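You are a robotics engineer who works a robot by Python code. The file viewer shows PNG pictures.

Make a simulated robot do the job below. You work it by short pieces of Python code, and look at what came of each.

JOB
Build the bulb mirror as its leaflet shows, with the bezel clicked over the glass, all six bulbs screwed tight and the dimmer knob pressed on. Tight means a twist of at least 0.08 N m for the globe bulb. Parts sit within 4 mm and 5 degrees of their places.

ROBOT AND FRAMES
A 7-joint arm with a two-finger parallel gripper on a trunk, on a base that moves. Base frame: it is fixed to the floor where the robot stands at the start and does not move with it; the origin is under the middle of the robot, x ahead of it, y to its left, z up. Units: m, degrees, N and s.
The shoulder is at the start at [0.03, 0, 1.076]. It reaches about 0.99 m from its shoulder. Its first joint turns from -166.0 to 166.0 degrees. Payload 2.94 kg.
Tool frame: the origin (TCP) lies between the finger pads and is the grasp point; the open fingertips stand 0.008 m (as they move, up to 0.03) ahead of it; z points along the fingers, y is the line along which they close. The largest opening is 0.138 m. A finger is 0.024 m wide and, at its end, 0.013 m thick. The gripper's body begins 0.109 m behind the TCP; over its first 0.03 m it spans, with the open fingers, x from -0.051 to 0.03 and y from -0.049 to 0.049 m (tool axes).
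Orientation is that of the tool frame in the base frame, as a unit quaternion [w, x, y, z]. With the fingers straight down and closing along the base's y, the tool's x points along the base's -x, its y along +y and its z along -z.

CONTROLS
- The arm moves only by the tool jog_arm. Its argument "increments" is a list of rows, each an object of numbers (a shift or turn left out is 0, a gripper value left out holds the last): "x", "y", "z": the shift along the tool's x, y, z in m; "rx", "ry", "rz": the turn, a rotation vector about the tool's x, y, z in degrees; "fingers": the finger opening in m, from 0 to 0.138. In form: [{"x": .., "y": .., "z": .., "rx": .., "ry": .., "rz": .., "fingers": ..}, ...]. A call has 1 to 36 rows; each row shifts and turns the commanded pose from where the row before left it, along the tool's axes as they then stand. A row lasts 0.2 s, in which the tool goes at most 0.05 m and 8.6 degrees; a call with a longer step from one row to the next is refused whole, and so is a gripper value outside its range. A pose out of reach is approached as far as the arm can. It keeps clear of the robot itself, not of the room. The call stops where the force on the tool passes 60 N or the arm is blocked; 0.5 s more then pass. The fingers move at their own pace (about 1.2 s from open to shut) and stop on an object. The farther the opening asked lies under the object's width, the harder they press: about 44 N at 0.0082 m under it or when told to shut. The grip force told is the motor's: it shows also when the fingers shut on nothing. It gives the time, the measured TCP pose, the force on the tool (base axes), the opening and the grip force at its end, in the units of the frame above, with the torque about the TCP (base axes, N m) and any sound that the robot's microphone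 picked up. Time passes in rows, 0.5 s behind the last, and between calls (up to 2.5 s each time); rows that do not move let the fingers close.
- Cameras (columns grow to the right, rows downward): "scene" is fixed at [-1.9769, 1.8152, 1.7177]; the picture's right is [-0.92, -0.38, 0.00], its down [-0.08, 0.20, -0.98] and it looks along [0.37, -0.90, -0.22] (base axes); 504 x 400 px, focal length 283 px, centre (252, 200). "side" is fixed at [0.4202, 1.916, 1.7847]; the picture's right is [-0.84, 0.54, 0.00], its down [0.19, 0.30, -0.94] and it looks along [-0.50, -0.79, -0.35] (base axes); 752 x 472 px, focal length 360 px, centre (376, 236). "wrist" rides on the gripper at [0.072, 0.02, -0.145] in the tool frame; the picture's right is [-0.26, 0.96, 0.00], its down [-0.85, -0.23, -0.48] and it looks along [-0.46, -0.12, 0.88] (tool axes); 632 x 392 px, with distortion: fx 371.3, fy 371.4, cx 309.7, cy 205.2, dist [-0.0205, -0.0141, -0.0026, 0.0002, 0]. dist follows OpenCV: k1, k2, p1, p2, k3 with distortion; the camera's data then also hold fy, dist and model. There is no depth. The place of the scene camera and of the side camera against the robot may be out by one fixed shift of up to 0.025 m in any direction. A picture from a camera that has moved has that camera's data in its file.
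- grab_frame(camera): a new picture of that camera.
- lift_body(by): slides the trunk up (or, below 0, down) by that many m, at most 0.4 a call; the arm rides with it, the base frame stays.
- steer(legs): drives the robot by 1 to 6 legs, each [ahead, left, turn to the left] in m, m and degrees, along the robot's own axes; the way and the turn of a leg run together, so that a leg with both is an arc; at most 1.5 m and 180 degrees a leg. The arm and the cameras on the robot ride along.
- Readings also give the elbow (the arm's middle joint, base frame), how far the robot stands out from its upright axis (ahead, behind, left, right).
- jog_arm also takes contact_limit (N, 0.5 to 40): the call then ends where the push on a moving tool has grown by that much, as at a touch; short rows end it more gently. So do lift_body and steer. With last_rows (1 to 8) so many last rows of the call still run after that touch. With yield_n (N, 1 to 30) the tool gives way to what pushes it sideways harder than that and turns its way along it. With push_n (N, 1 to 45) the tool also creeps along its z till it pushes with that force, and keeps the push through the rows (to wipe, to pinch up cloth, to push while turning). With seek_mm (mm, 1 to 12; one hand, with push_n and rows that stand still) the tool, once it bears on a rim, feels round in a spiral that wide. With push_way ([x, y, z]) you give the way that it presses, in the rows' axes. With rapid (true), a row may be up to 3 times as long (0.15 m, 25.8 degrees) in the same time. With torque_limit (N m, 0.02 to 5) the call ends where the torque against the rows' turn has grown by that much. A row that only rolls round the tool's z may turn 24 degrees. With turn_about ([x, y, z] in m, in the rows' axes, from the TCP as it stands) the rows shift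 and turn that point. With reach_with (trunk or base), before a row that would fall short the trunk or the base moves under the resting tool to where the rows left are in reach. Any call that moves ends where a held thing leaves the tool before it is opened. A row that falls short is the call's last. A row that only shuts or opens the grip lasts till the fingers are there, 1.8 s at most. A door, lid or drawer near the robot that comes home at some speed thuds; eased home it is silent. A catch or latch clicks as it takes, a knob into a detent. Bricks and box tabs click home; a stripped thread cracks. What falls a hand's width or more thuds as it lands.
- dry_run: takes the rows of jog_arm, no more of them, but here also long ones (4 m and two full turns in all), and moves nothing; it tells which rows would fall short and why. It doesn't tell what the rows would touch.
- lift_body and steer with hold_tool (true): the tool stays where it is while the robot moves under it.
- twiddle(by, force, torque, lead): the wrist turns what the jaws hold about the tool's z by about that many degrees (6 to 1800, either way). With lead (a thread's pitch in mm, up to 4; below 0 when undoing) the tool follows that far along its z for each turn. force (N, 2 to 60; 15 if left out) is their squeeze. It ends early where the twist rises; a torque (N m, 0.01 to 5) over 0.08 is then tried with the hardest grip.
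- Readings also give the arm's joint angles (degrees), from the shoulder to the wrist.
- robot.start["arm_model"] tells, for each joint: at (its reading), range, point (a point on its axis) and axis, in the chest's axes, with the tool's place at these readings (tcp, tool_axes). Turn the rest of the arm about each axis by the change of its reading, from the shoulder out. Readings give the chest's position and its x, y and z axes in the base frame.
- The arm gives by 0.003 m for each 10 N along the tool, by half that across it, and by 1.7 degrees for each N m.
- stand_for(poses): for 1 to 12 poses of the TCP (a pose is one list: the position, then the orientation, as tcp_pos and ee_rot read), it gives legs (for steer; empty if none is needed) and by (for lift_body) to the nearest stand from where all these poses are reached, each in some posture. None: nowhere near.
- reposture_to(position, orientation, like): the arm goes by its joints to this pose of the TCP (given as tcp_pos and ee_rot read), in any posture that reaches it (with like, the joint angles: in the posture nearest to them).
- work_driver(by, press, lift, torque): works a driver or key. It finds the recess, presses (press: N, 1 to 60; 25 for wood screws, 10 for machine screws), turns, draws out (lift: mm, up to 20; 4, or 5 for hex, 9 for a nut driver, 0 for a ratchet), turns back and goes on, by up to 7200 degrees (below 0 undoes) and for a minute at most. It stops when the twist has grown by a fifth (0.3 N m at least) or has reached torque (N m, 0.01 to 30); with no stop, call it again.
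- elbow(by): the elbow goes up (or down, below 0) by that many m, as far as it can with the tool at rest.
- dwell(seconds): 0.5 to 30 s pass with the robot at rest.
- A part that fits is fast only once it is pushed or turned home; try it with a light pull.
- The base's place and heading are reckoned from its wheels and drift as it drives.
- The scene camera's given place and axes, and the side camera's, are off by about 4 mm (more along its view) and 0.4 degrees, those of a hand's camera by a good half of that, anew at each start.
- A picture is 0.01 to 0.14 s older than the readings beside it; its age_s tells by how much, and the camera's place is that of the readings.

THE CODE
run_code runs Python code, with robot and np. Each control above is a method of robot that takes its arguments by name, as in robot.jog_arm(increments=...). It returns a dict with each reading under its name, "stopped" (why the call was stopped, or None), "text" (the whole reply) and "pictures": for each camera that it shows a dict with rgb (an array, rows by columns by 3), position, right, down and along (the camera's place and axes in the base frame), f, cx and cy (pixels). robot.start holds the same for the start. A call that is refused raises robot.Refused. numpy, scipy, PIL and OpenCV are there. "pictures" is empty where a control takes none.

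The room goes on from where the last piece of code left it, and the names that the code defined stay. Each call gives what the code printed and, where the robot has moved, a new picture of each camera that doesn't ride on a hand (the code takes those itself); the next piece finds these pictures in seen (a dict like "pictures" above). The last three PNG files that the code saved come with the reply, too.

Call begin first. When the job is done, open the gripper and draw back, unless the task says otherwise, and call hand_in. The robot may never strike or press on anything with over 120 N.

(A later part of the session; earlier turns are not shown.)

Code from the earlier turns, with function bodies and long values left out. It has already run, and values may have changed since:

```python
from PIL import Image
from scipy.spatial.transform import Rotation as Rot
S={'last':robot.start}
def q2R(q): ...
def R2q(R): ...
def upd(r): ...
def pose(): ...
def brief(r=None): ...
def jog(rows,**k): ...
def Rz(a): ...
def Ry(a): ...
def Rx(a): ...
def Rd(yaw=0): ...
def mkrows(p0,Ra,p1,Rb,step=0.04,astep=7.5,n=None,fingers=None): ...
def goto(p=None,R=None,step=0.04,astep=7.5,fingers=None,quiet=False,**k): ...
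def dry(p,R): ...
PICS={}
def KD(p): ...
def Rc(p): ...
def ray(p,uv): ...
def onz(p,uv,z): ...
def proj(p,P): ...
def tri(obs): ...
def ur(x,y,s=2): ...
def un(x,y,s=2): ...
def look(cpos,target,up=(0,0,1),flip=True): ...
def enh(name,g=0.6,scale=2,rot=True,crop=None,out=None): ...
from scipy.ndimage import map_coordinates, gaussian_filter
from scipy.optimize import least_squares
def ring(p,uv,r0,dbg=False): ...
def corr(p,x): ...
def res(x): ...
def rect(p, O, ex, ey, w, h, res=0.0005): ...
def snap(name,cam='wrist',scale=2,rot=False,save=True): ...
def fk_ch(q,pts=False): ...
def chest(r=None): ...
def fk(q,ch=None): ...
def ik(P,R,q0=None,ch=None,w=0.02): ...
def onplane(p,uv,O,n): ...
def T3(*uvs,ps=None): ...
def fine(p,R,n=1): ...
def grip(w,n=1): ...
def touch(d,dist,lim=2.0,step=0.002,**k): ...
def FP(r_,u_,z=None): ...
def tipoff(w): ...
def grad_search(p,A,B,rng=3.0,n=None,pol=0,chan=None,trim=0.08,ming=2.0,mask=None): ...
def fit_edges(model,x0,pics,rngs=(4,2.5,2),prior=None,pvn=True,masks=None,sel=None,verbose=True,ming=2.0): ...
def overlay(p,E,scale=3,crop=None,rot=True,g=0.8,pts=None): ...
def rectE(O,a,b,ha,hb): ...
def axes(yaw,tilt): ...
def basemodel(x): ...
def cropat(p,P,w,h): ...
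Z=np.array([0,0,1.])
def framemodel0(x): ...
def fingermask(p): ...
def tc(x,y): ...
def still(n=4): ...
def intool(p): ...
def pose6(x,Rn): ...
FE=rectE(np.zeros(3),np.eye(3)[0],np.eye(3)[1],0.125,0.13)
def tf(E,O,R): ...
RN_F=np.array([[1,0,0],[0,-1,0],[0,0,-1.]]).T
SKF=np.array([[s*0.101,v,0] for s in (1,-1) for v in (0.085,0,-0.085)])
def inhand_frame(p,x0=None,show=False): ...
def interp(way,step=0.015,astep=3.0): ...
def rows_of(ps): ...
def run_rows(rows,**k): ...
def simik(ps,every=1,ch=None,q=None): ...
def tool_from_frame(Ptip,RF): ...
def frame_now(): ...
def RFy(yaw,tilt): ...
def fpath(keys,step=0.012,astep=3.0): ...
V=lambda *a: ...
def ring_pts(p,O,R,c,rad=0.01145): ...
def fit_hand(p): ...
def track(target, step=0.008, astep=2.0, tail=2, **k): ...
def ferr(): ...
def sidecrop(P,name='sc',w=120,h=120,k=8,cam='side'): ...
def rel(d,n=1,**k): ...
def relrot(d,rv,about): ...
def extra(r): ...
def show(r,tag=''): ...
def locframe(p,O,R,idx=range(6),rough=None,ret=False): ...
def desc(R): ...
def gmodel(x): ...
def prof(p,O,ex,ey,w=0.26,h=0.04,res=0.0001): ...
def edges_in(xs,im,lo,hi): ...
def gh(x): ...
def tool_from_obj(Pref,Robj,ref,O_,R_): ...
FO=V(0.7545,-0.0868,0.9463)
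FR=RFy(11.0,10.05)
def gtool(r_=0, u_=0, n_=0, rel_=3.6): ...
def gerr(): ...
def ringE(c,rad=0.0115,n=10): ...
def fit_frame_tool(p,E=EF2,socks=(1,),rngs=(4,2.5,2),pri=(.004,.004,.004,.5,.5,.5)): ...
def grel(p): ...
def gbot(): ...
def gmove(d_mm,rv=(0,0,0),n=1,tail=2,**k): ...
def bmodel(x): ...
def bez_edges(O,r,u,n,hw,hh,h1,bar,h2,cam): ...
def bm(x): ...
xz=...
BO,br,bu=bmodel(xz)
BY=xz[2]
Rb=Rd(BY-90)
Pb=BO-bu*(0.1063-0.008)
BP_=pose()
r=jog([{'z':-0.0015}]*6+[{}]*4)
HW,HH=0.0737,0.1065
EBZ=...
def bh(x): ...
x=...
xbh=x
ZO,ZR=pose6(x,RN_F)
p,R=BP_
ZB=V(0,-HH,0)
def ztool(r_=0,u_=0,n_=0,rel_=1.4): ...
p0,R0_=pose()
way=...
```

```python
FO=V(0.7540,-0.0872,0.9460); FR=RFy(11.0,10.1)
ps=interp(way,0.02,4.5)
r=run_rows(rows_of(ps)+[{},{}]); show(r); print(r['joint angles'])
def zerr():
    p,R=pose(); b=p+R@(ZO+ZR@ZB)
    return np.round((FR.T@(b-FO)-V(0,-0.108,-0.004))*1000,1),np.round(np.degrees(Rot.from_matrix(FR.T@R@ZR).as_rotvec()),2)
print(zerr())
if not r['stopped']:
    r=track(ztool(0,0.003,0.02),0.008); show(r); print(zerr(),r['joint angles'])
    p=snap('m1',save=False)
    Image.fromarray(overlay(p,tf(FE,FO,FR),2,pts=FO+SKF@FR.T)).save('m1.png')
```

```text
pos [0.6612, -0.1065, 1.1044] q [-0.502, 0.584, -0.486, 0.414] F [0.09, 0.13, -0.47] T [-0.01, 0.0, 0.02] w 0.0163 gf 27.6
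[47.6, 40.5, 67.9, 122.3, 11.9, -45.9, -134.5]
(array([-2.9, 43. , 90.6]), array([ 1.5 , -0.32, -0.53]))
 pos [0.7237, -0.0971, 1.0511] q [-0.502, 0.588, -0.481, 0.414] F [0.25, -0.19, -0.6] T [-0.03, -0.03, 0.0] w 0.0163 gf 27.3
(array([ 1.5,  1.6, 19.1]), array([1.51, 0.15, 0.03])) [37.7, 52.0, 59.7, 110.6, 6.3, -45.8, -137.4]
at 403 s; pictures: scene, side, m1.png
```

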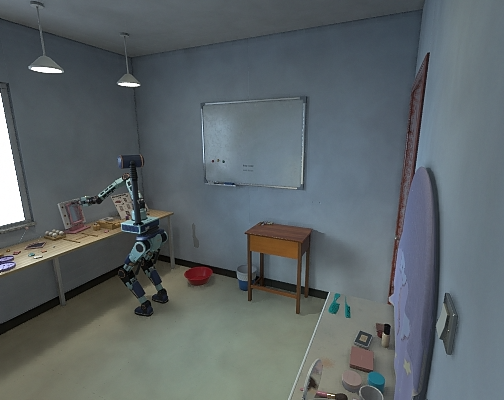

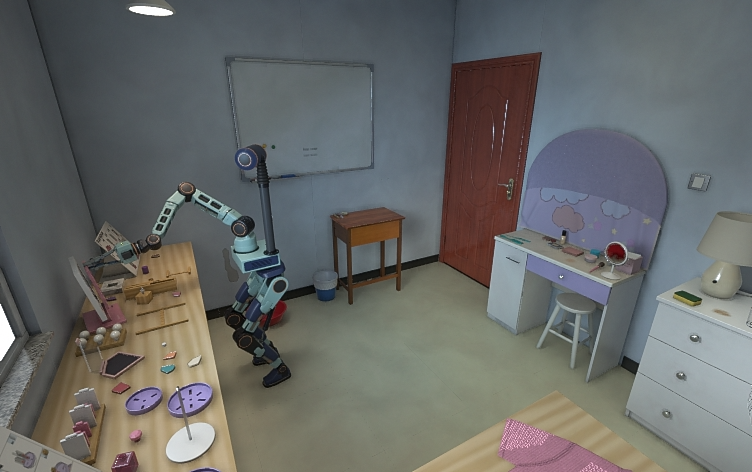

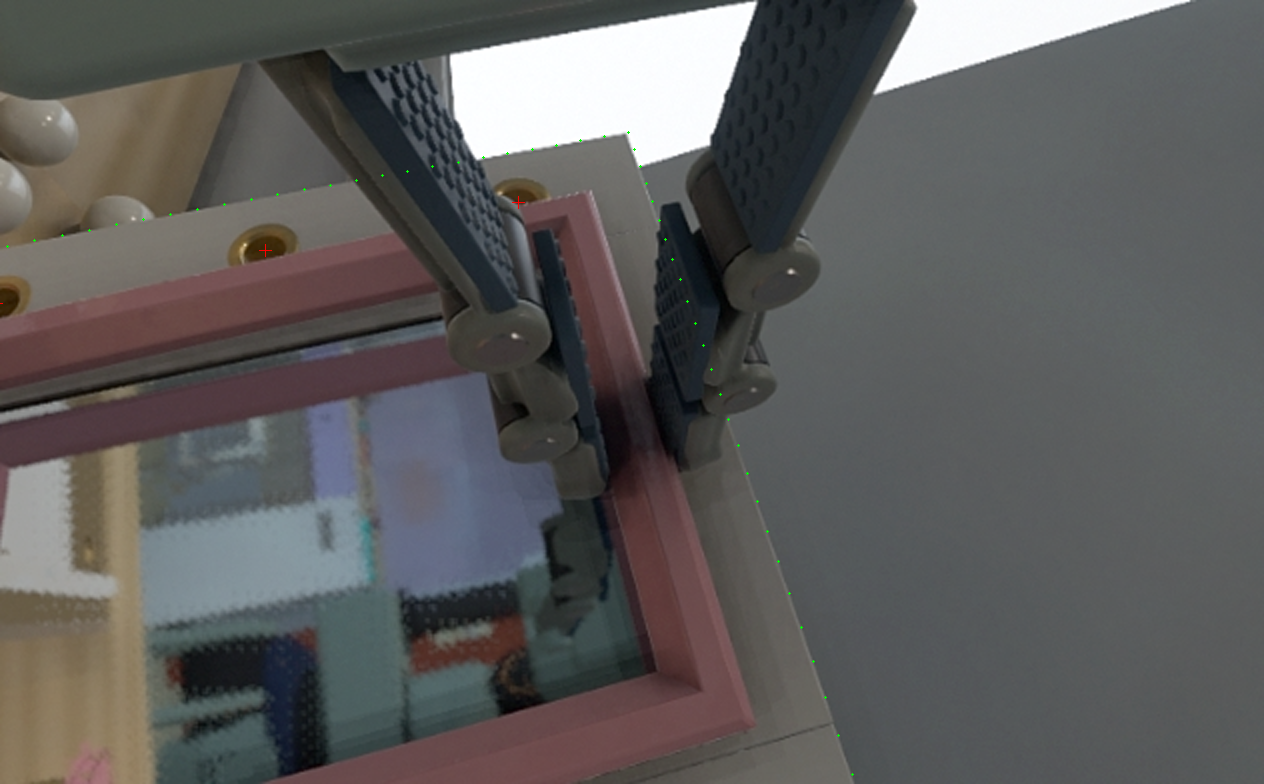

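```python
def line_search(p,A,B,rng=4,n=12):
    im=gaussian_filter(p['rgb'].astype(float).mean(2),0.5)
    ts=np.linspace(0.05,0.95,n); Ps=A+(B-A)*ts[:,None]; uv=proj(p,Ps); uv2=proj(p,Ps+(B-A)*0.01); ss=np.arange(-rng,rng+.01,0.1); out=[]
    for t,u,u2 in zip(ts,uv,uv2):
        d=(u2-u)/np.linalg.norm(u2-u); nn=np.array([-d[1],d[0]])
        if not(3<u[0]<628 and 3<u[1]<388): continue
        pr=sum(map_coordinates(im,(u+d*o+ss[:,None]*nn).T[::-1],order=3) for o in (-2,-1,0,1,2))/5
        k=np.argmin(pr)
        if 0<k<len(ss)-1 and np.median(pr)-pr[k]>1.5: out.append((t,u+nn*ss[k],nn))
    return out
def fit_frame_tool2(p,E,L,rngs=(4,2.5,2),pri=(.003,.003,.003,.3,.3,.3),v=True):
    q=intool(p); tp,tR=p['tcp']; O0=tR.T@(FO-tp); Rn=tR.T@FR; x0=np.r_[O0,0,0,0]; x=x0.copy()
    for rng in rngs:
        M=[]
        for k,(A,B) in enumerate(tf(E+L,*pose6(x,Rn))):
            o=grad_search(q,A,B,rng,n=20,trim=0.03) if k<len(E) else line_search(q,A,B,rng+1)
            for t,u,nn in o: M.append((k,t,*u,*nn))
        M=np.array(M); Kk=M[:,0].astype(int)
        def f(x):
            O,R=pose6(x,Rn); EE=np.array(tf(E+L,O,R)); Pw=EE[Kk,0]+(EE[Kk,1]-EE[Kk,0])*M[:,1:2]
            return np.r_[((proj(q,Pw)-M[:,2:4])*M[:,4:6]).sum(1)/0.5,(x-x0)/np.array(pri)]
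        s=least_squares(f,x,x_scale=[1e-3]*3+[.1]*3,loss='soft_l1'); x=s.x
    if v: print('  fit',np.bincount(Kk),'med',np.median(abs(s.fun[:len(M)])*.5).round(2),'delta',np.round((x-x0)*([1000]*3+[1]*3),2))
    return pose6(x,Rn)
EF3=[(V(-0.125,0.13,0),V(-0.125,0.085,0)),(V(-0.125,0.025,0),V(-0.125,-0.07,0)),(V(-0.125,0.13,0),V(-0.085,0.13,0)),(V(0.02,0.13,0),V(0.09,0.13,0))]
LF3=[(V(0.0792,0.129,0),V(0.0792,0.11,0))]
def zrel(p):
    O,R=fit_frame_tool2(p,EF3,LF3); b=ZO+ZR@ZB; t=ZO-ZR@ZB
    return np.round((R.T@(b-O)-V(0,-0.108,-0.004))*1000,1),np.round(np.degrees(Rot.from_matrix(R.T@ZR).as_rotvec()),2),np.round((R.T@(t-O)-V(0,0.108,-0.004))*1000,1)
print(zrel(PICS['m1']))
x,_=fit_edges(bh,xbh,[intool(PICS['m1'])],rngs=(2.5,2),prior=[.003,.002,.001,.3,.3,1],pvn=False); print(x,xbh)
```

```text
fit [20 20 20 20 12] med 0.1 delta [-1.   -0.19  0.35 -0.06  0.03 -0.04]
(array([ 2.5,  1.3, 19.4]), array([ 1.57,  0.18, -0.01]), array([ 2.5, -1.7, 25.2]))
n 125 median px 0.13 inl 0.86
[-0.0028  0.0985  0.0296  0.4459  0.2362  0.0396] [-0.0028  0.0986  0.0295  0.2468  0.0523  0.2313]
at 403 s; pictures: none, as the robot has not moved
```

```python
ZO,ZR=pose6([-0.0028,0.0985,0.0295,0.3,0.12,0.14],RN_F)
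def zbot():
    p,R=pose(); return p+R@(ZO+ZR@ZB)
def zmove(d_mm,rv=(0,0,0),n=1,tail=3,**k):
    rows=relrot(FR@V(*d_mm)/1000/n,FR@V(*rv)/n,zbot())*n
    return jog(rows+[{}]*tail,**k)
r=zmove((-1.7,0.6,-12.5),(0,0,0),4); snap('m2',save=False); print(zerr(),zrel(PICS['m2']))
for i in range(3):
    e,a,t=zrel(PICS['m2'])
    if abs(e[0])<0.45 and abs(t[0])<0.8 and 1.2<e[1]<3: break
    r=zmove((-e[0]*0.7,(2.0-e[1])*0.7,(6-e[2])*0.5),(0,0,-a[2]*0.4 if abs(a[2])>0.25 else 0)); snap('m2',save=False); print(zerr(),zrel(PICS['m2']))
enh('m2',0.8)
```

```text
fit [20 20 20 20 12] med 0.11 delta [-1.72 -1.46  0.69 -0.06  0.04 -0.05]
(array([-0.6,  4.3,  6.4]), array([1.56, 0.08, 0.12])) (array([1.1, 2.8, 6.9]), array([1.63, 0.12, 0.07]), array([ 0.8, -0.3, 13. ]))
  fit [20 20 20 20 12] med 0.11 delta [-1.72 -1.46  0.69 -0.06  0.04 -0.05]
  fit [20 20 20 20 12] med 0.09 delta [-1.17 -0.38  1.04 -0.08  0.05 -0.05]
(array([-0.7,  3.3,  5.6]), array([1.56, 0.08, 0.12])) (array([0.4, 2.9, 6.5]), array([1.64, 0.13, 0.07]), array([ 0.2, -0.2, 12.6]))
  fit [20 20 20 20 12] med 0.09 delta [-1.17 -0.38  1.04 -0.08  0.05 -0.05]
at 405 s; pictures: scene, side, m2.png
```

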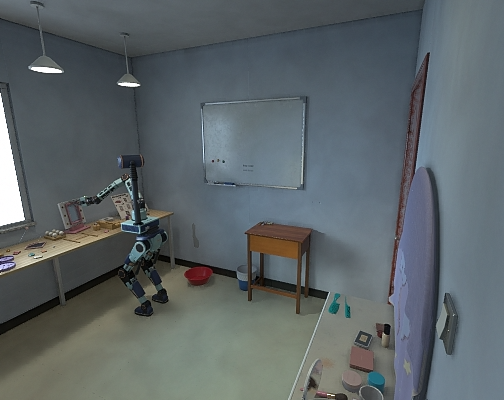

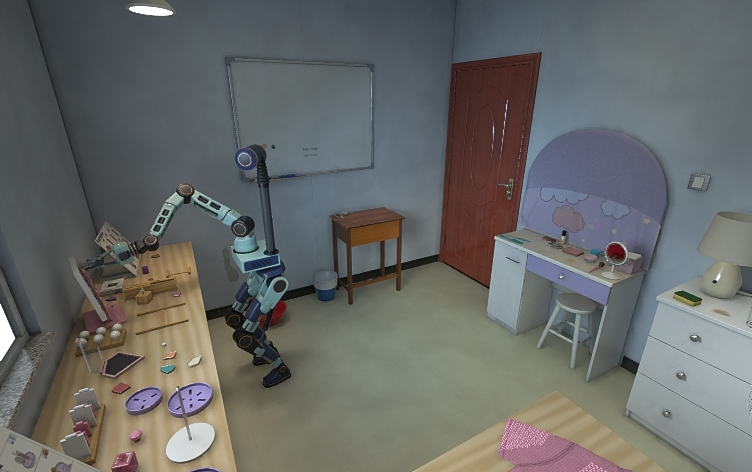

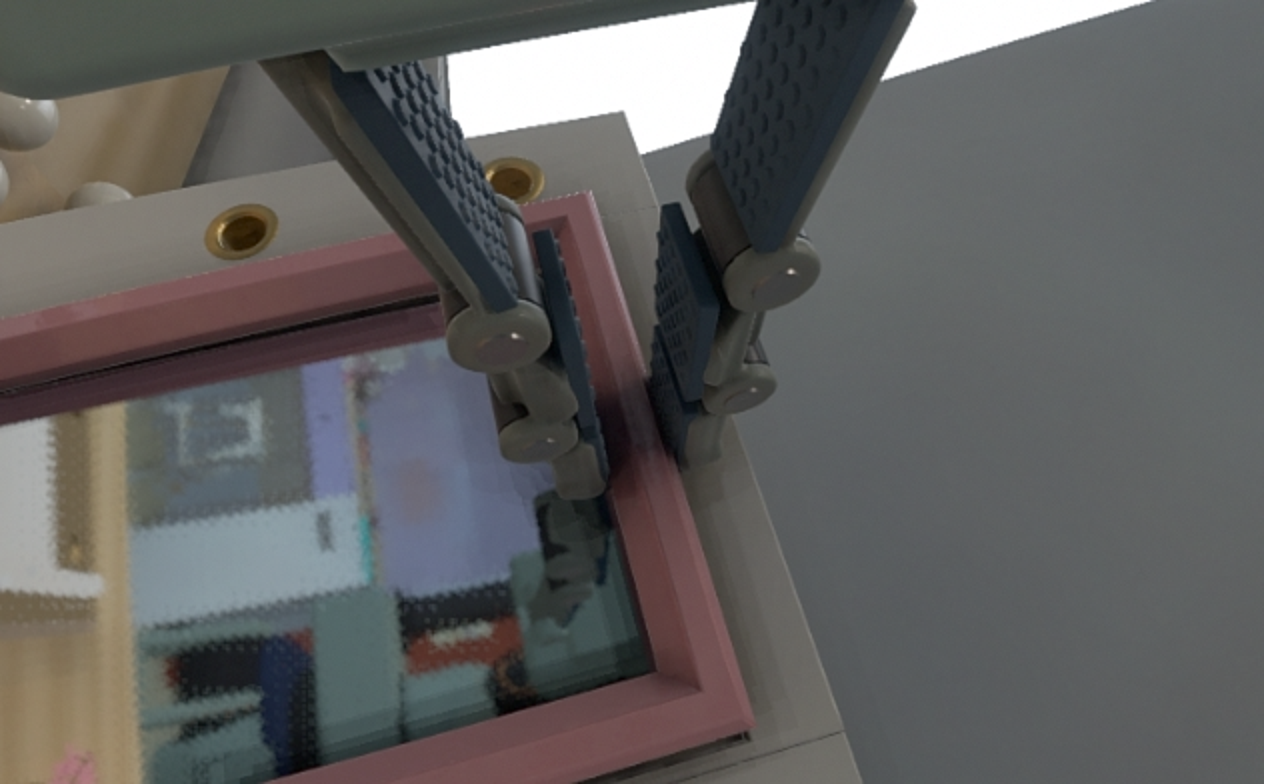

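```python
r=jog([{'fingers':0.0},{},{}]); show(r)
def meanFT(n=4):
    Ts=[];Fs=[]
    for i in range(n):
        r=jog([{},{}]); Ts.append(r['ft_torque']);Fs.append(r.get('mean force',r['force']))
    return FR.T@np.mean(Fs,0),FR.T@np.mean(Ts,0)
F0,T0=meanFT(); print(F0,T0)
for i in range(9):
    r=zmove((0,-0.1,-1.0),tail=1); F,T=meanFT(2); snap('m3',save=False)
    O,R=fit_frame_tool2(PICS['m3'],EF3,LF3,v=False); b=np.round((R.T@(ZO+ZR@ZB-O)-V(0,-0.108,-0.004))*1000,1)
    print(i,np.round(F-F0,2),np.round(T-T0,2),b,zerr()[0]); extra(r)
    if abs((T-T0)[0])>0.1: break
print(zrel(PICS['m3']))
```

```text
pos [0.7365, -0.0921, 1.0505] q [-0.502, 0.588, -0.481, 0.414] F [-0.19, 0.12, -0.71] T [0.01, -0.01, 0.0] w 0.0163 gf 27.5
[ 0.1526 -0.5563 -0.0845] [0.0045 0.0218 0.0203]
0 [-0.23 -0.03 -0.14] [-0.   -0.01 -0.01] [0.2 3.  5.5] [-0.7  2.2  5.6]
1 [-0.01  0.04  0.21] [-0.01 -0.02 -0.02] [-0.   3.   4.4] [-0.3  1.9  3.6]
2 [-0.2   0.26 -0.12] [ 0.   -0.01 -0.03] [-0.4  3.   3.3] [-1.   2.3  2.5]
3 [-0.3  -0.08  0.  ] [-0.02 -0.02 -0.  ] [-1.9  2.3  1.7] [-2.4  1.4  2.3]
4 [-0.1  -0.07  0.26] [-0.   -0.01 -0.02] [-0.6  1.9  1.9] [-1.3  1.2  1.2]
5 [ 0.   -0.12  0.29] [-0.12 -0.04 -0.04] [0.3 2.  1.2] [-0.   1.7 -0.3]
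  fit [20 20 20 20 12] med 0.1 delta [-0.61  0.32  1.33  0.09  0.03 -0.15]
(array([0.3, 2. , 1.2]), array([1.46, 0.21, 0.09]), array([-0. , -1.1,  6.7]))
at 417 s; pictures: scene, side
```

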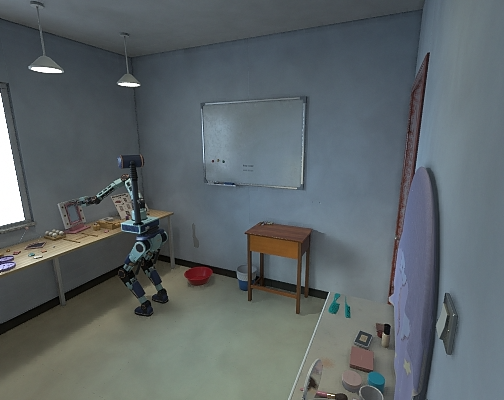

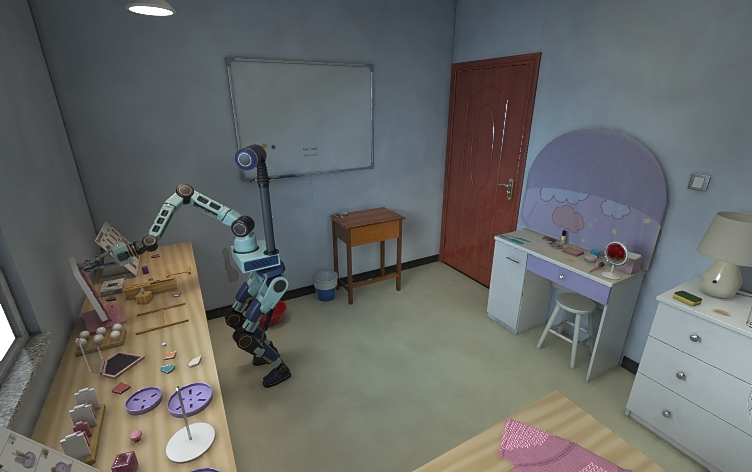

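```python
r=jog(rel(-FR[:,1]*0.005,12),contact_limit=1.5); show(r); F,T=meanFT(2); print(F-F0,T-T0); snap('m3',save=False); print(zrel(PICS['m3']))
if r['stopped'] is None: pass
enh('m3',0.8)
```

```text
pos [0.7419, -0.0917, 1.0473] q [-0.502, 0.588, -0.481, 0.414] F [-0.1, -1.0, 0.2] T [0.04, 0.09, -0.05] w 0.0163 gf 27.5
   >> stopped in row 4: the force on the tool changed by as much as was asked; the commanded pose now lies on the row's line, as far along as the tool got
[0.269  1.3914 0.5855] [-0.0916 -0.0662  0.0012]
  fit [20 20 20 20 12] med 0.1 delta [-0.61 -0.41  0.61 -0.03  0.08 -0.3 ]
(array([-0.4,  1.6,  1.1]), array([1.5 , 0.09, 0.09]), array([-0.8, -1.5,  6.7]))
at 419 s; pictures: scene, side, m3.png
```

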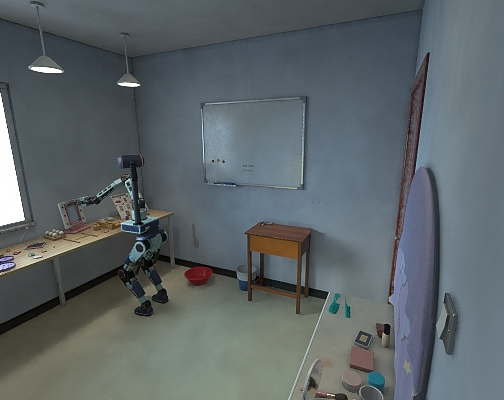

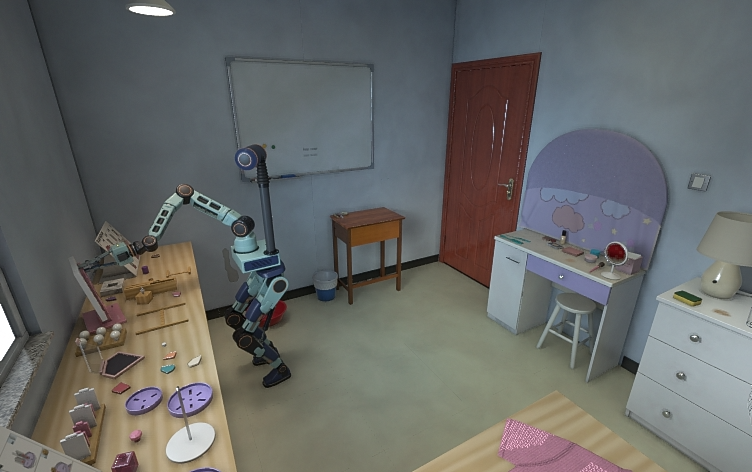

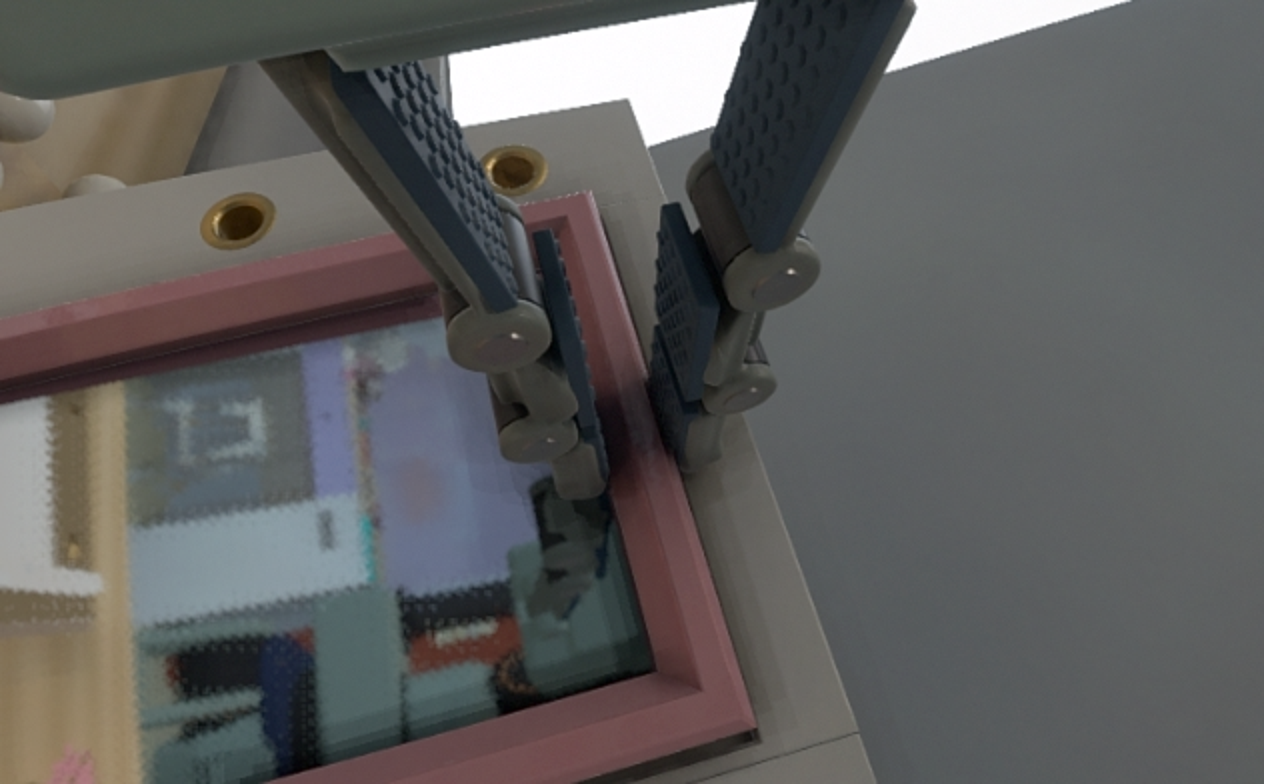

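```python
r=zmove((0,0,-0.3),(-0.45,0,0),2); F,T=meanFT(2); print(F-F0,T-T0); snap('m3',save=False); print(zrel(PICS['m3']))
r=jog([{'fingers':0.0145},{},{'fingers':0.021},{},{},{}]); show(r)
snap('m4',save=False); enh('m4',0.8)
r=jog([{'z':-0.003}]*6+[{'z':-0.015}]*3); show(r)
snap('m5',save=False); enh('m5',0.8)
```

```text
[0.6451 0.1527 1.3808] [-0.24   -0.0625 -0.0482]
  fit [20 19 20 20 12] med 0.09 delta [-1.15  0.96  0.41 -0.01  0.03 -0.12]
(array([-0.6,  1.5,  0.3]), array([1.28, 0.06, 0.03]), array([-0.7, -1.5,  5.1]))
 pos [0.7423, -0.0899, 1.0471] q [-0.499, 0.59, -0.482, 0.413] F [-1.25, -0.43, 0.26] T [0.01, -0.02, 0.01] w 0.0205 gf 0.2
 pos [0.6816, -0.1032, 1.056] q [-0.5, 0.589, -0.482, 0.413] F [0.2, 0.2, 0.9] T [-0.01, -0.05, 0.01] w 0.0205 gf 0.1
at 425 s; pictures: scene, side, m4.png, m5.png
```

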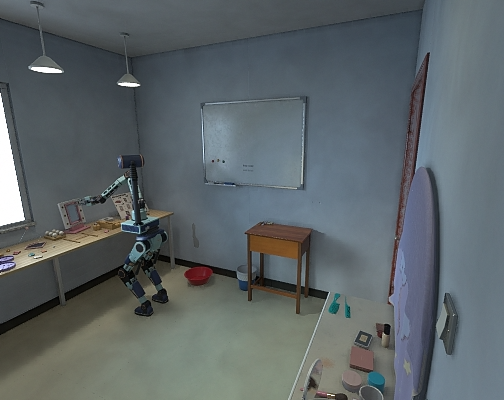

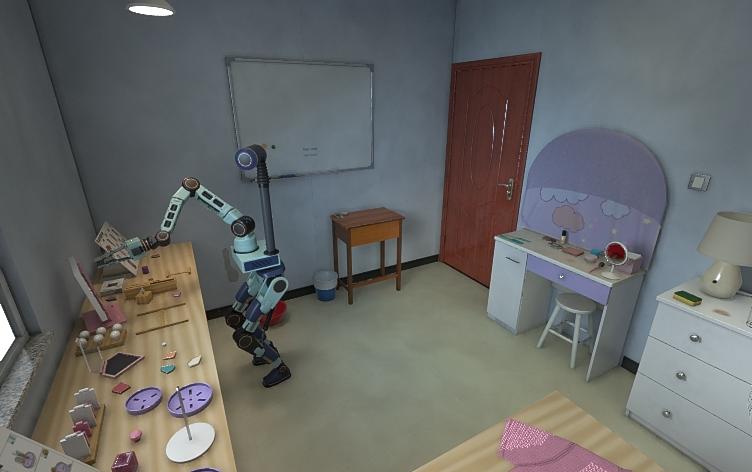

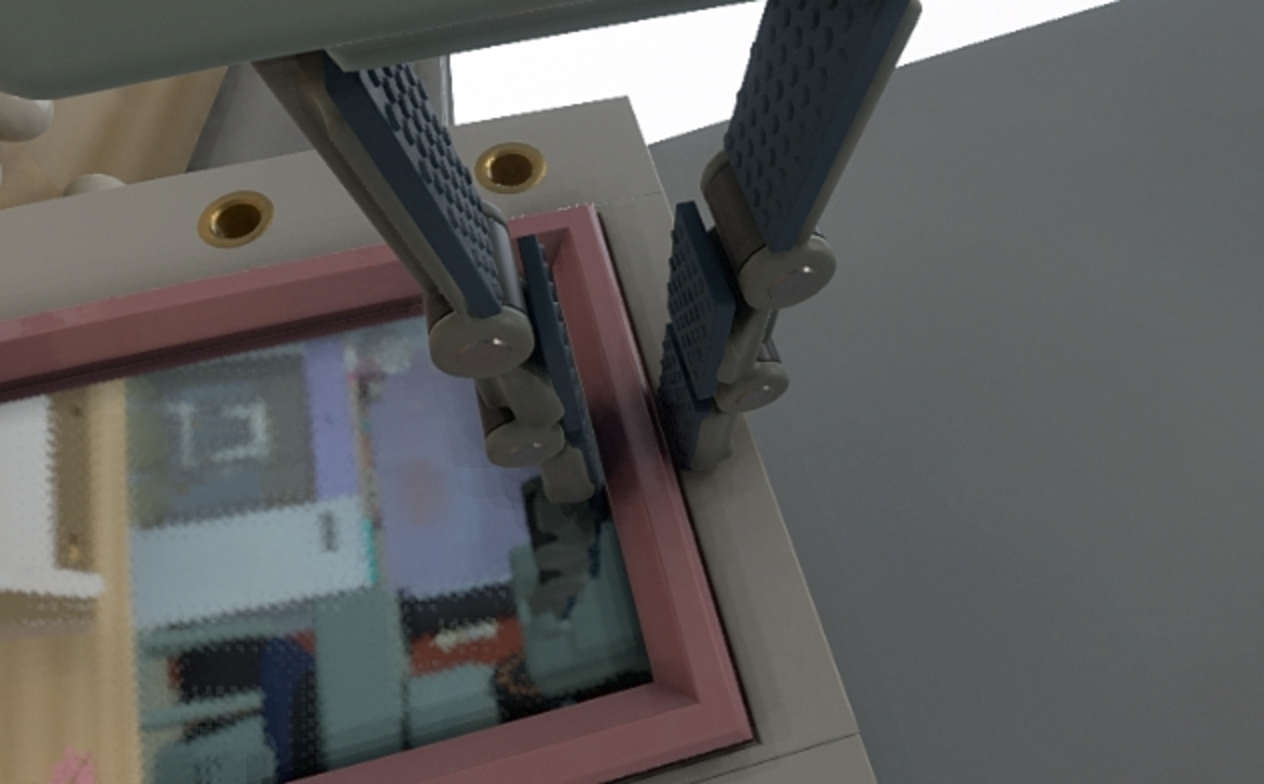

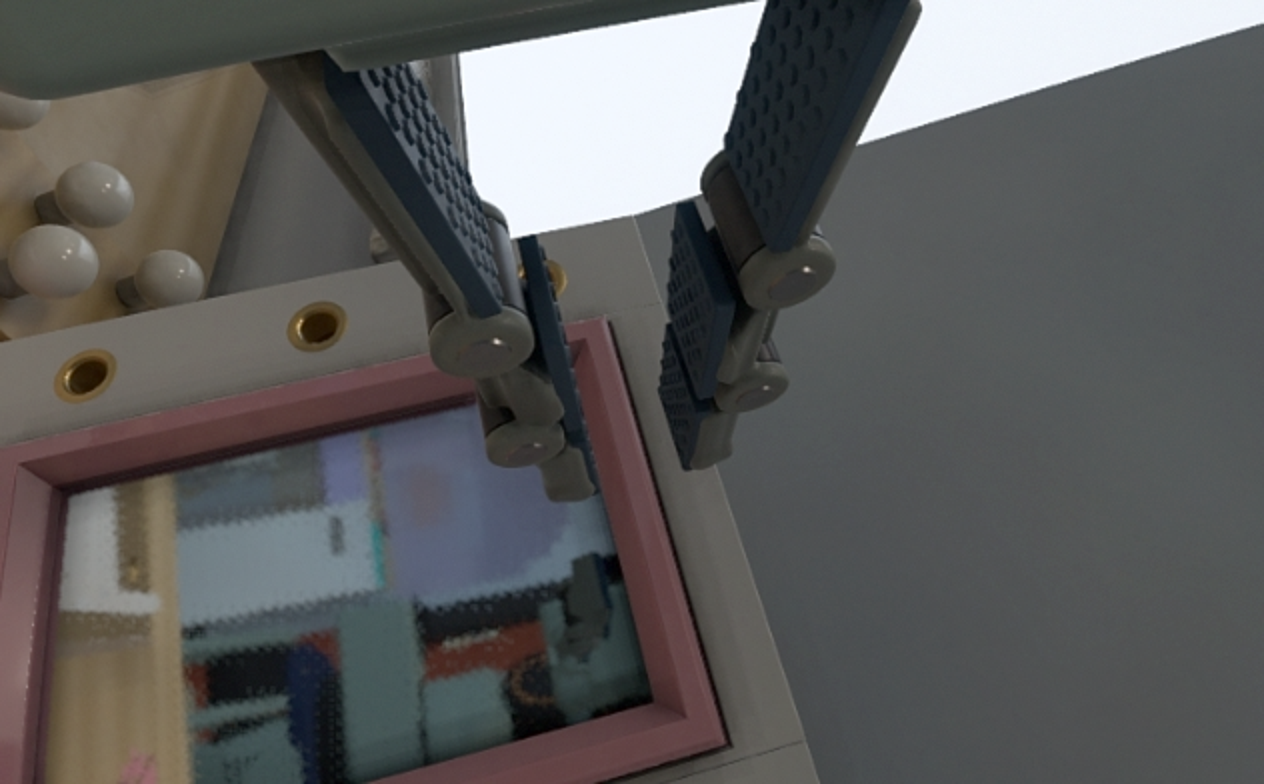

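```python
for k in ['m4','m5']:
    p=PICS[k]; O,R=fit_frame_tool2(p,EF3,LF3); q=intool(p)
    x0=np.r_[O+R@V(0,0,-0.004),np.degrees(Rot.from_matrix(R@RN_F.T).as_rotvec())]
    x,_=fit_edges(bh,x0,[q],rngs=(4,2.5,2),prior=[.002,.002,.002,.5,.5,.5],pvn=False); Oz,Rz_=pose6(x,RN_F)
    print(k,np.round((R.T@(Oz-O)+[0,0,0.004])*1000,2),np.round(np.degrees(Rot.from_matrix(R.T@Rz_).as_rotvec()),2))
Image.fromarray(overlay(q,bh(x),2)).save('m.png')
```

```text
fit [20 19 20 19 12] med 0.1 delta [-1.08  0.97  0.22 -0.17  0.08 -0.14]
n 119 median px 0.09 inl 0.88
m4 [ 0.39 -0.42  1.65] [ 0.13 -0.29 -0.1 ]
  fit [20 20 19 20 12] med 0.06 delta [-0.95  0.8   1.83  0.15 -0.03  0.09]
n 83 median px 0.09 inl 0.99
m5 [ 0.8  -0.85  3.41] [ 0.21 -0.02  0.07]
at 425 s; pictures: m.png
```

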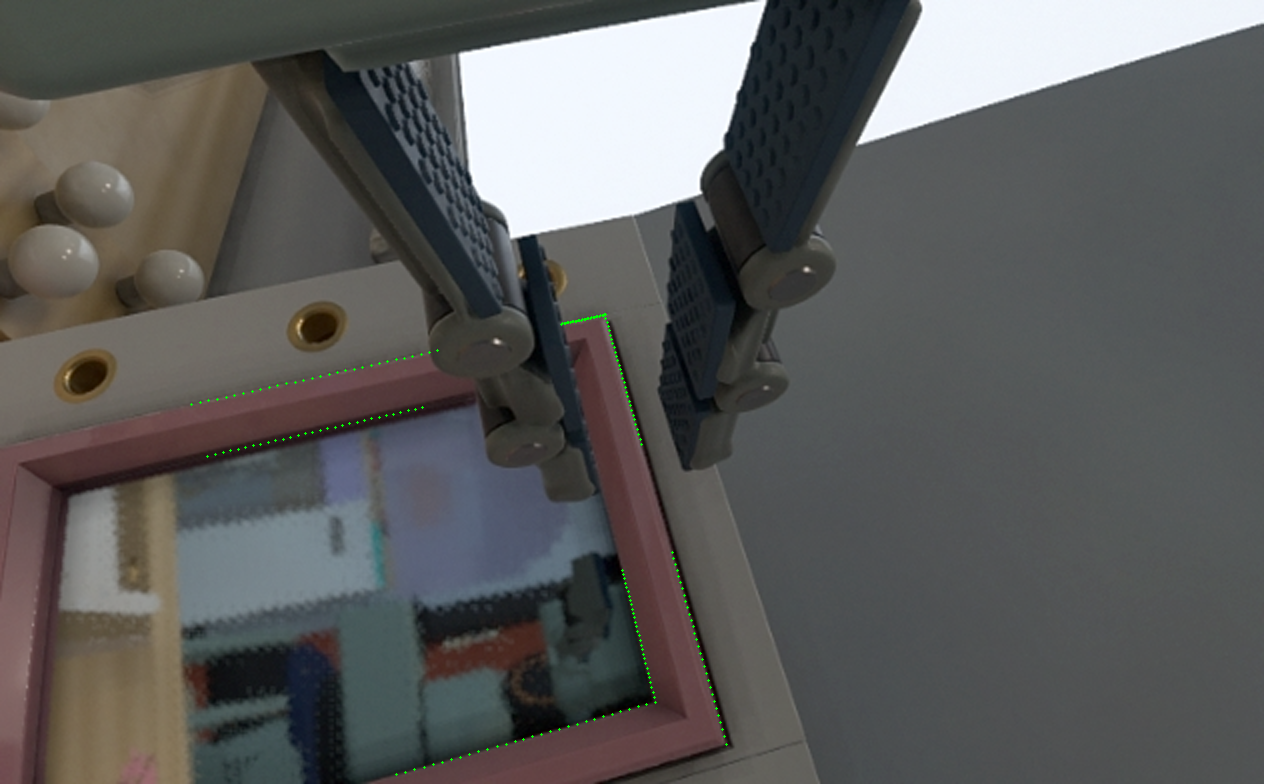

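```python
RT_dn=FR@np.array([[0,-1,0],[-1,0,0],[0,0,-1.]])   # camera below, closing along r
w=0.124
def Pt(r_,u_,n_,w): return FO+FR@V(r_,u_,n_+tipoff(w))
goto(Pt(0,0.05,0.09,w),RT_dn,quiet=True,fingers=w); grip(w)
goto(Pt(0,0.0,0.03,w),RT_dn,quiet=True,step=0.02); fine(Pt(0,0,0.016,w),RT_dn); show(S['last']); print(S['last']['joint angles'])
p=snap('n0',save=False); enh('n0',0.8)
def tipn():
    p,R=pose(); return np.round(FR.T@(p+R[:,2]*tipoff(S['last']['grip_width'])-FO)*1000,1)
r=jog(rel(-FR[:,2]*0.012,20),contact_limit=1.5); show(r); print(tipn())
```

```text
pos [0.7226, -0.0927, 0.9508] q [0.638, -0.072, 0.764, 0.062] F [-0.7, 0.2, -0.1] T [-0.01, -0.04, -0.03] w 0.1235 gf 0.1
[45.8, 91.9, 80.0, 109.4, 1.1, -53.1, -86.5]
 pos [0.7291, -0.0913, 0.9501] q [0.638, -0.072, 0.764, 0.062] F [-1.1, 0.2, -0.4] T [-0.01, 0.01, 0.06] w 0.1235 gf 0.4
   >> stopped in row 15: the force on the tool changed by as much as was asked; the commanded pose now lies on the row's line, as far along as the tool got
[-0.7 -0.4  9.7]
at 434 s; pictures: scene, side, n0.png
```

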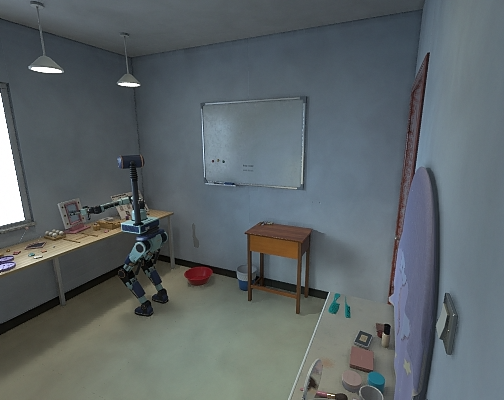

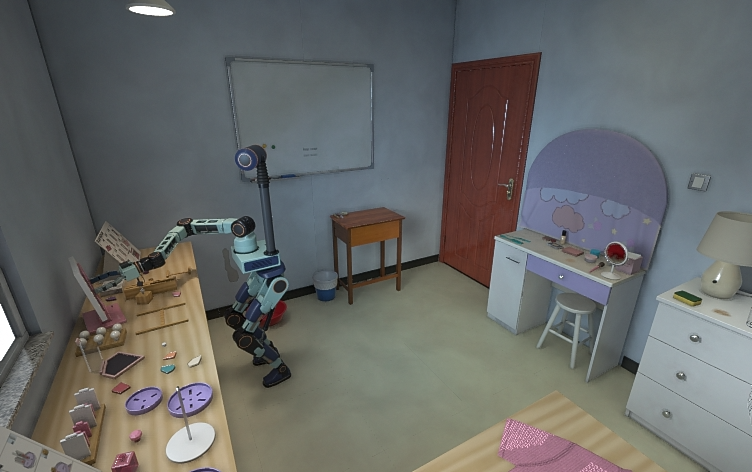

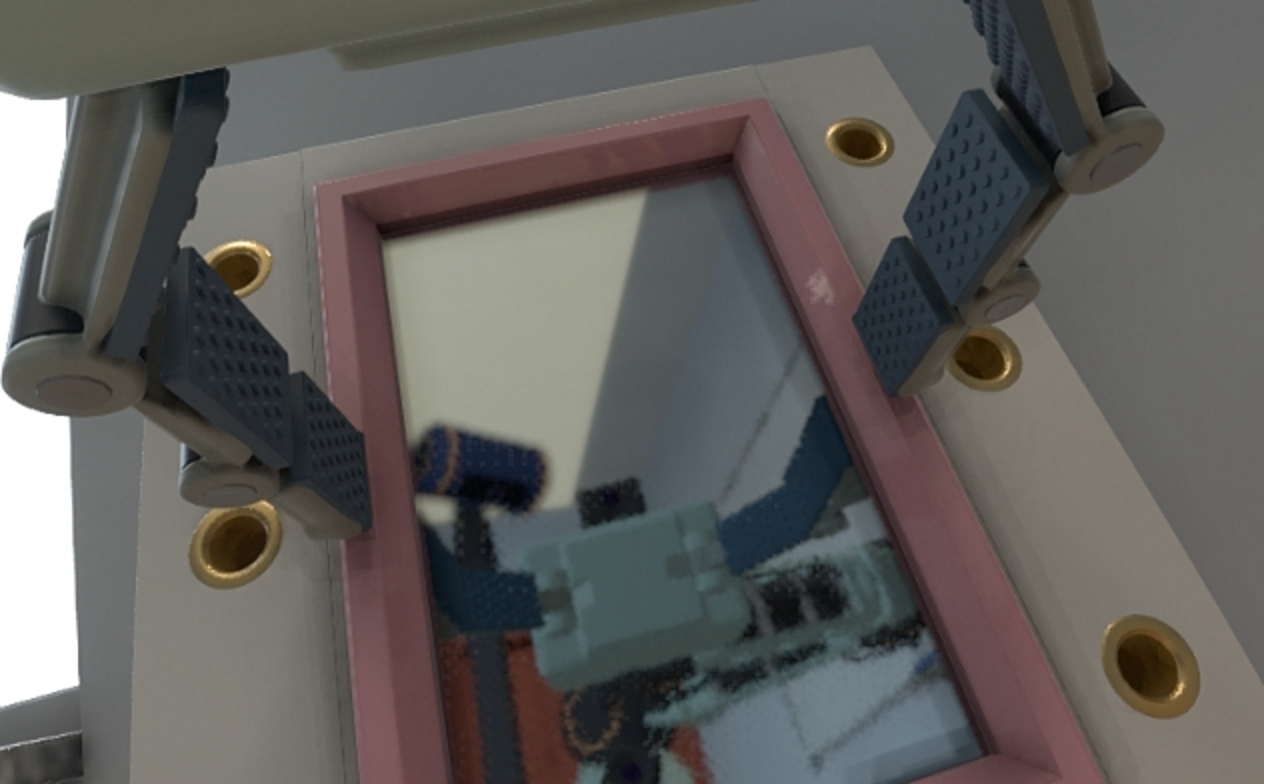

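```python
def frel(p,idx=(0,2)):
    ob=locframe(p,FO,FR,idx=idx,ret=True); return {j:np.round(v,1) for j,v in ob.items()}
for i in range(8):
    r=jog(rel(-FR[:,2]*0.0008,2)+[{}]*3); F=FR.T@np.array(r['mean force']); p=snap('n1',save=False)
    print(i,np.round(F,2),tipn(),frel(p),r['grip_width']); extra(r)
    if 'click' in r['text'] or F[2]>14: break
```

```text
0 [-0.03 -0.51  0.38] [-0.8 -0.4  9.7] {0: array([198. , 329.3]), 2: array([44.9, 60.7])} 0.1235
1 [-0.53 -0.56  1.95] [-1.6 -0.6  8.7] {0: array([197.7, 329.9]), 2: array([43.8, 60.5])} 0.1242
2 [-0.67 -0.19  2.14] [-1.4 -0.5  8.7] {0: array([198. , 329.6]), 2: array([44.1, 60.1])} 0.1242
3 [-1.51  0.17  2.59] [-1.3 -0.5  8.6] {0: array([198.2, 329.7]), 2: array([43.9, 60.2])} 0.1242
4 [-0.21  1.4   4.51] [-0.7 -0.1  8. ] {0: array([197.3, 328.8]), 2: array([42. , 58.9])} 0.1242
   >> heard: snap
5 [-0.14 -0.71  6.7 ] [-0.8 -0.1  7.6] {0: array([197.1, 329.2]), 2: array([41.5, 59.1])} 0.1242
6 [ 0.05 -0.18  7.6 ] [-1.4  1.   7.2] {0: array([197. , 329.2]), 2: array([41.2, 59.1])} 0.1242
7 [0.08 0.45 8.22] [-1.5  1.   7.2] {0: array([196.9, 329.1]), 2: array([40.9, 59.2])} 0.1242
at 443 s; pictures: scene, side
```

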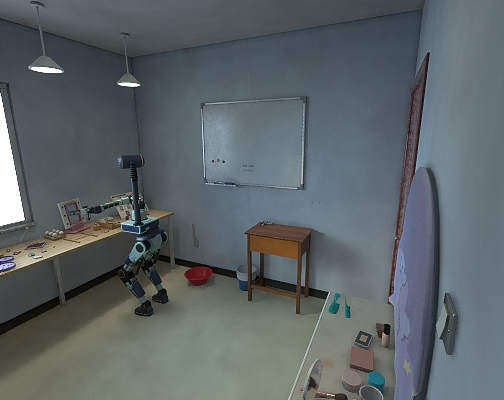

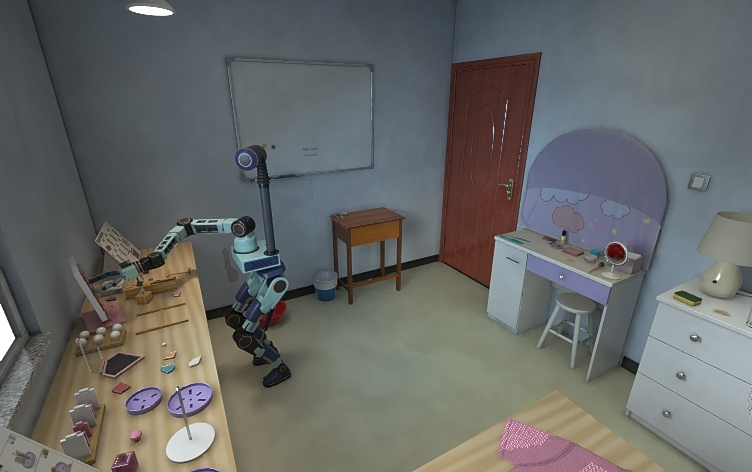

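```python
r=jog(rel(FR[:,2]*0.016,8)); show(r)
for u_,lim in [(0.08,4.5),(0.0,4.5),(-0.05,7.0)]:
    goto(Pt(0,u_,0.018,w),RT_dn,quiet=True,step=0.02); fine(Pt(0,u_,0.014,w),RT_dn)
    r=jog(rel(-FR[:,2]*0.014,28),contact_limit=lim); extra(r); r=still(); p=snap('n2',save=False)
    O,R,n,e=locframe(p,FO,FR); tp,tR=pose()
    print(u_,np.round(FR.T@np.array(r['mean force']),1),tipn(),'tip over face by vision',np.round(R.T@(tp+tR[:,2]*tipoff(0.124)-O)*1000,1),n,r['joint angles']); extra(r)
    r=jog(rel(FR[:,2]*0.014,7))
r=jog(rel(FR[:,2]*0.08+Z*0.06,6)); show(r)
```

```text
pos [0.7199, -0.0931, 0.952] q [0.638, -0.071, 0.764, 0.061] F [0.2, -0.3, 0.4] T [0.02, 0.0, 0.0] w 0.1236 gf 0.0
   >> stopped in row 16: the force on the tool changed by as much as was asked; the commanded pose now lies on the row's line, as far along as the tool got
0.08 [0.5 0.5 2.4] [-1.2 82.5  9. ] tip over face by vision [-1.3 82.5  8.8] 1 [43.9, 81.6, 84.5, 105.6, 13.9, -49.8, -88.7]
   >> stopped in row 17: the force on the tool changed by as much as was asked; the commanded pose now lies on the row's line, as far along as the tool got
0.0 [-1.2 -0.8  2.3] [-0.2 -0.2  9.4] tip over face by vision [ 0.2 -0.3  9.5] 2 [44.8, 88.5, 78.9, 107.9, 2.3, -51.5, -84.3]
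   >> stopped in row 18: the force on the tool changed by as much as was asked; the commanded pose now lies on the row's line, as far along as the tool got
-0.05 [ 0.5 -0.3  2.3] [ -0.4 -49.9   8.6] tip over face by vision [  3.5 -51.3   9.8] 3 [44.9, 94.5, 74.5, 107.2, -6.3, -52.5, -80.9]
 pos [0.6327, -0.1101, 0.9767] q [0.638, -0.071, 0.764, 0.06] F [0.7, -0.3, -0.2] T [-0.02, 0.0, -0.01] w 0.1236 gf 0.0
at 472 s; pictures: scene, side
```

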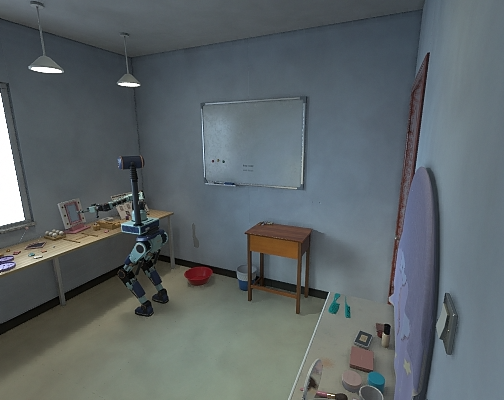

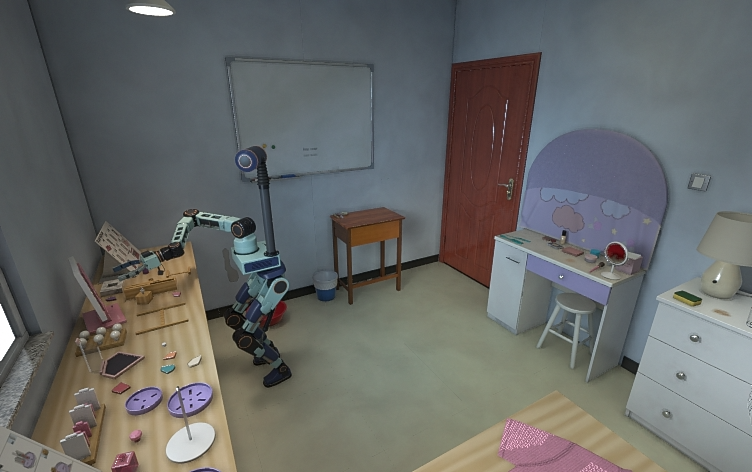

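```python
tp,tR=PICS['n0']['tcp']
goto(tp+FR[:,2]*0.02,tR,quiet=True,step=0.02); fine(tp,tR); p=snap('n3',save=False)
def fpose(p):
    E=[(V(-0.11,0.13,0),V(0.12,0.13,0)),(V(0.125,0.125,0),V(0.125,0.09,0)),(V(0.125,0.0,0),V(0.125,-0.08,0)),(V(-0.125,0.0,0),V(-0.125,-0.05,0))]
    return fit_frame_tool(p,E,socks=(0,2))
EB2=[(V(-HW+0.002,HH-0.0015,0.012),V(HW-0.002,HH-0.0015,0.012)),(V(-HW+0.0015,HH-0.005,0.012),V(-HW+0.0015,0.045,0.012)),(V(HW-0.0015,HH-0.005,0.012),V(HW-0.0015,0.03,0.012)),(V(-HW+0.0015,-0.02,0.012),V(-HW+0.0015,-0.06,0.012)),(V(HW-0.0015,-0.02,0.012),V(HW-0.0015,-0.085,0.012))]
ims=[]
for k in ['n0','n3']:
    p=PICS[k]; O,R=fpose(p); q=intool(p)
    m=lambda x: tf(EB2,O+R@(x[:3]-V(0,0,0.004)),R@Rot.from_rotvec(np.radians(x[3:])).as_matrix())
    x,_=fit_edges(m,np.zeros(6),[q],rngs=(4,2.5,2),prior=[.002,.002,.002,.3,.3,.3],pvn=False); print(k,np.round(x*([1000]*3+[1]*3),2))
    ims.append(np.hstack([rect(q,O+R@V(a,b,0),R[:,0],R[:,1],0.06,0.06,0.00015) for a,b in [(-0.075,0.11),(0.075,0.11),(0.075,-0.085)]]))
Image.fromarray(np.clip(np.vstack(ims)*1.6,0,255).astype(np.uint8)).save('m.png')
```

```text
frame fit n 98 [0, 2] med 0.07 delta [-0.2298 -0.1861  0.4519 -0.336  -0.2419 -0.2429]
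n 91 median px 0.07 inl 0.92
n0 [-0.3  -3.16  3.68 -0.28 -0.14 -0.22]
frame fit n 99 [0, 2] med 0.08 delta [-0.1182  1.4328 -0.6036 -0.099  -0.2505 -0.151 ]
n 76 median px 0.11 inl 0.89
n3 [ 0.37 -1.51  2.65 -0.12 -0.09 -0.15]
at 474 s; pictures: scene, side, m.png
```

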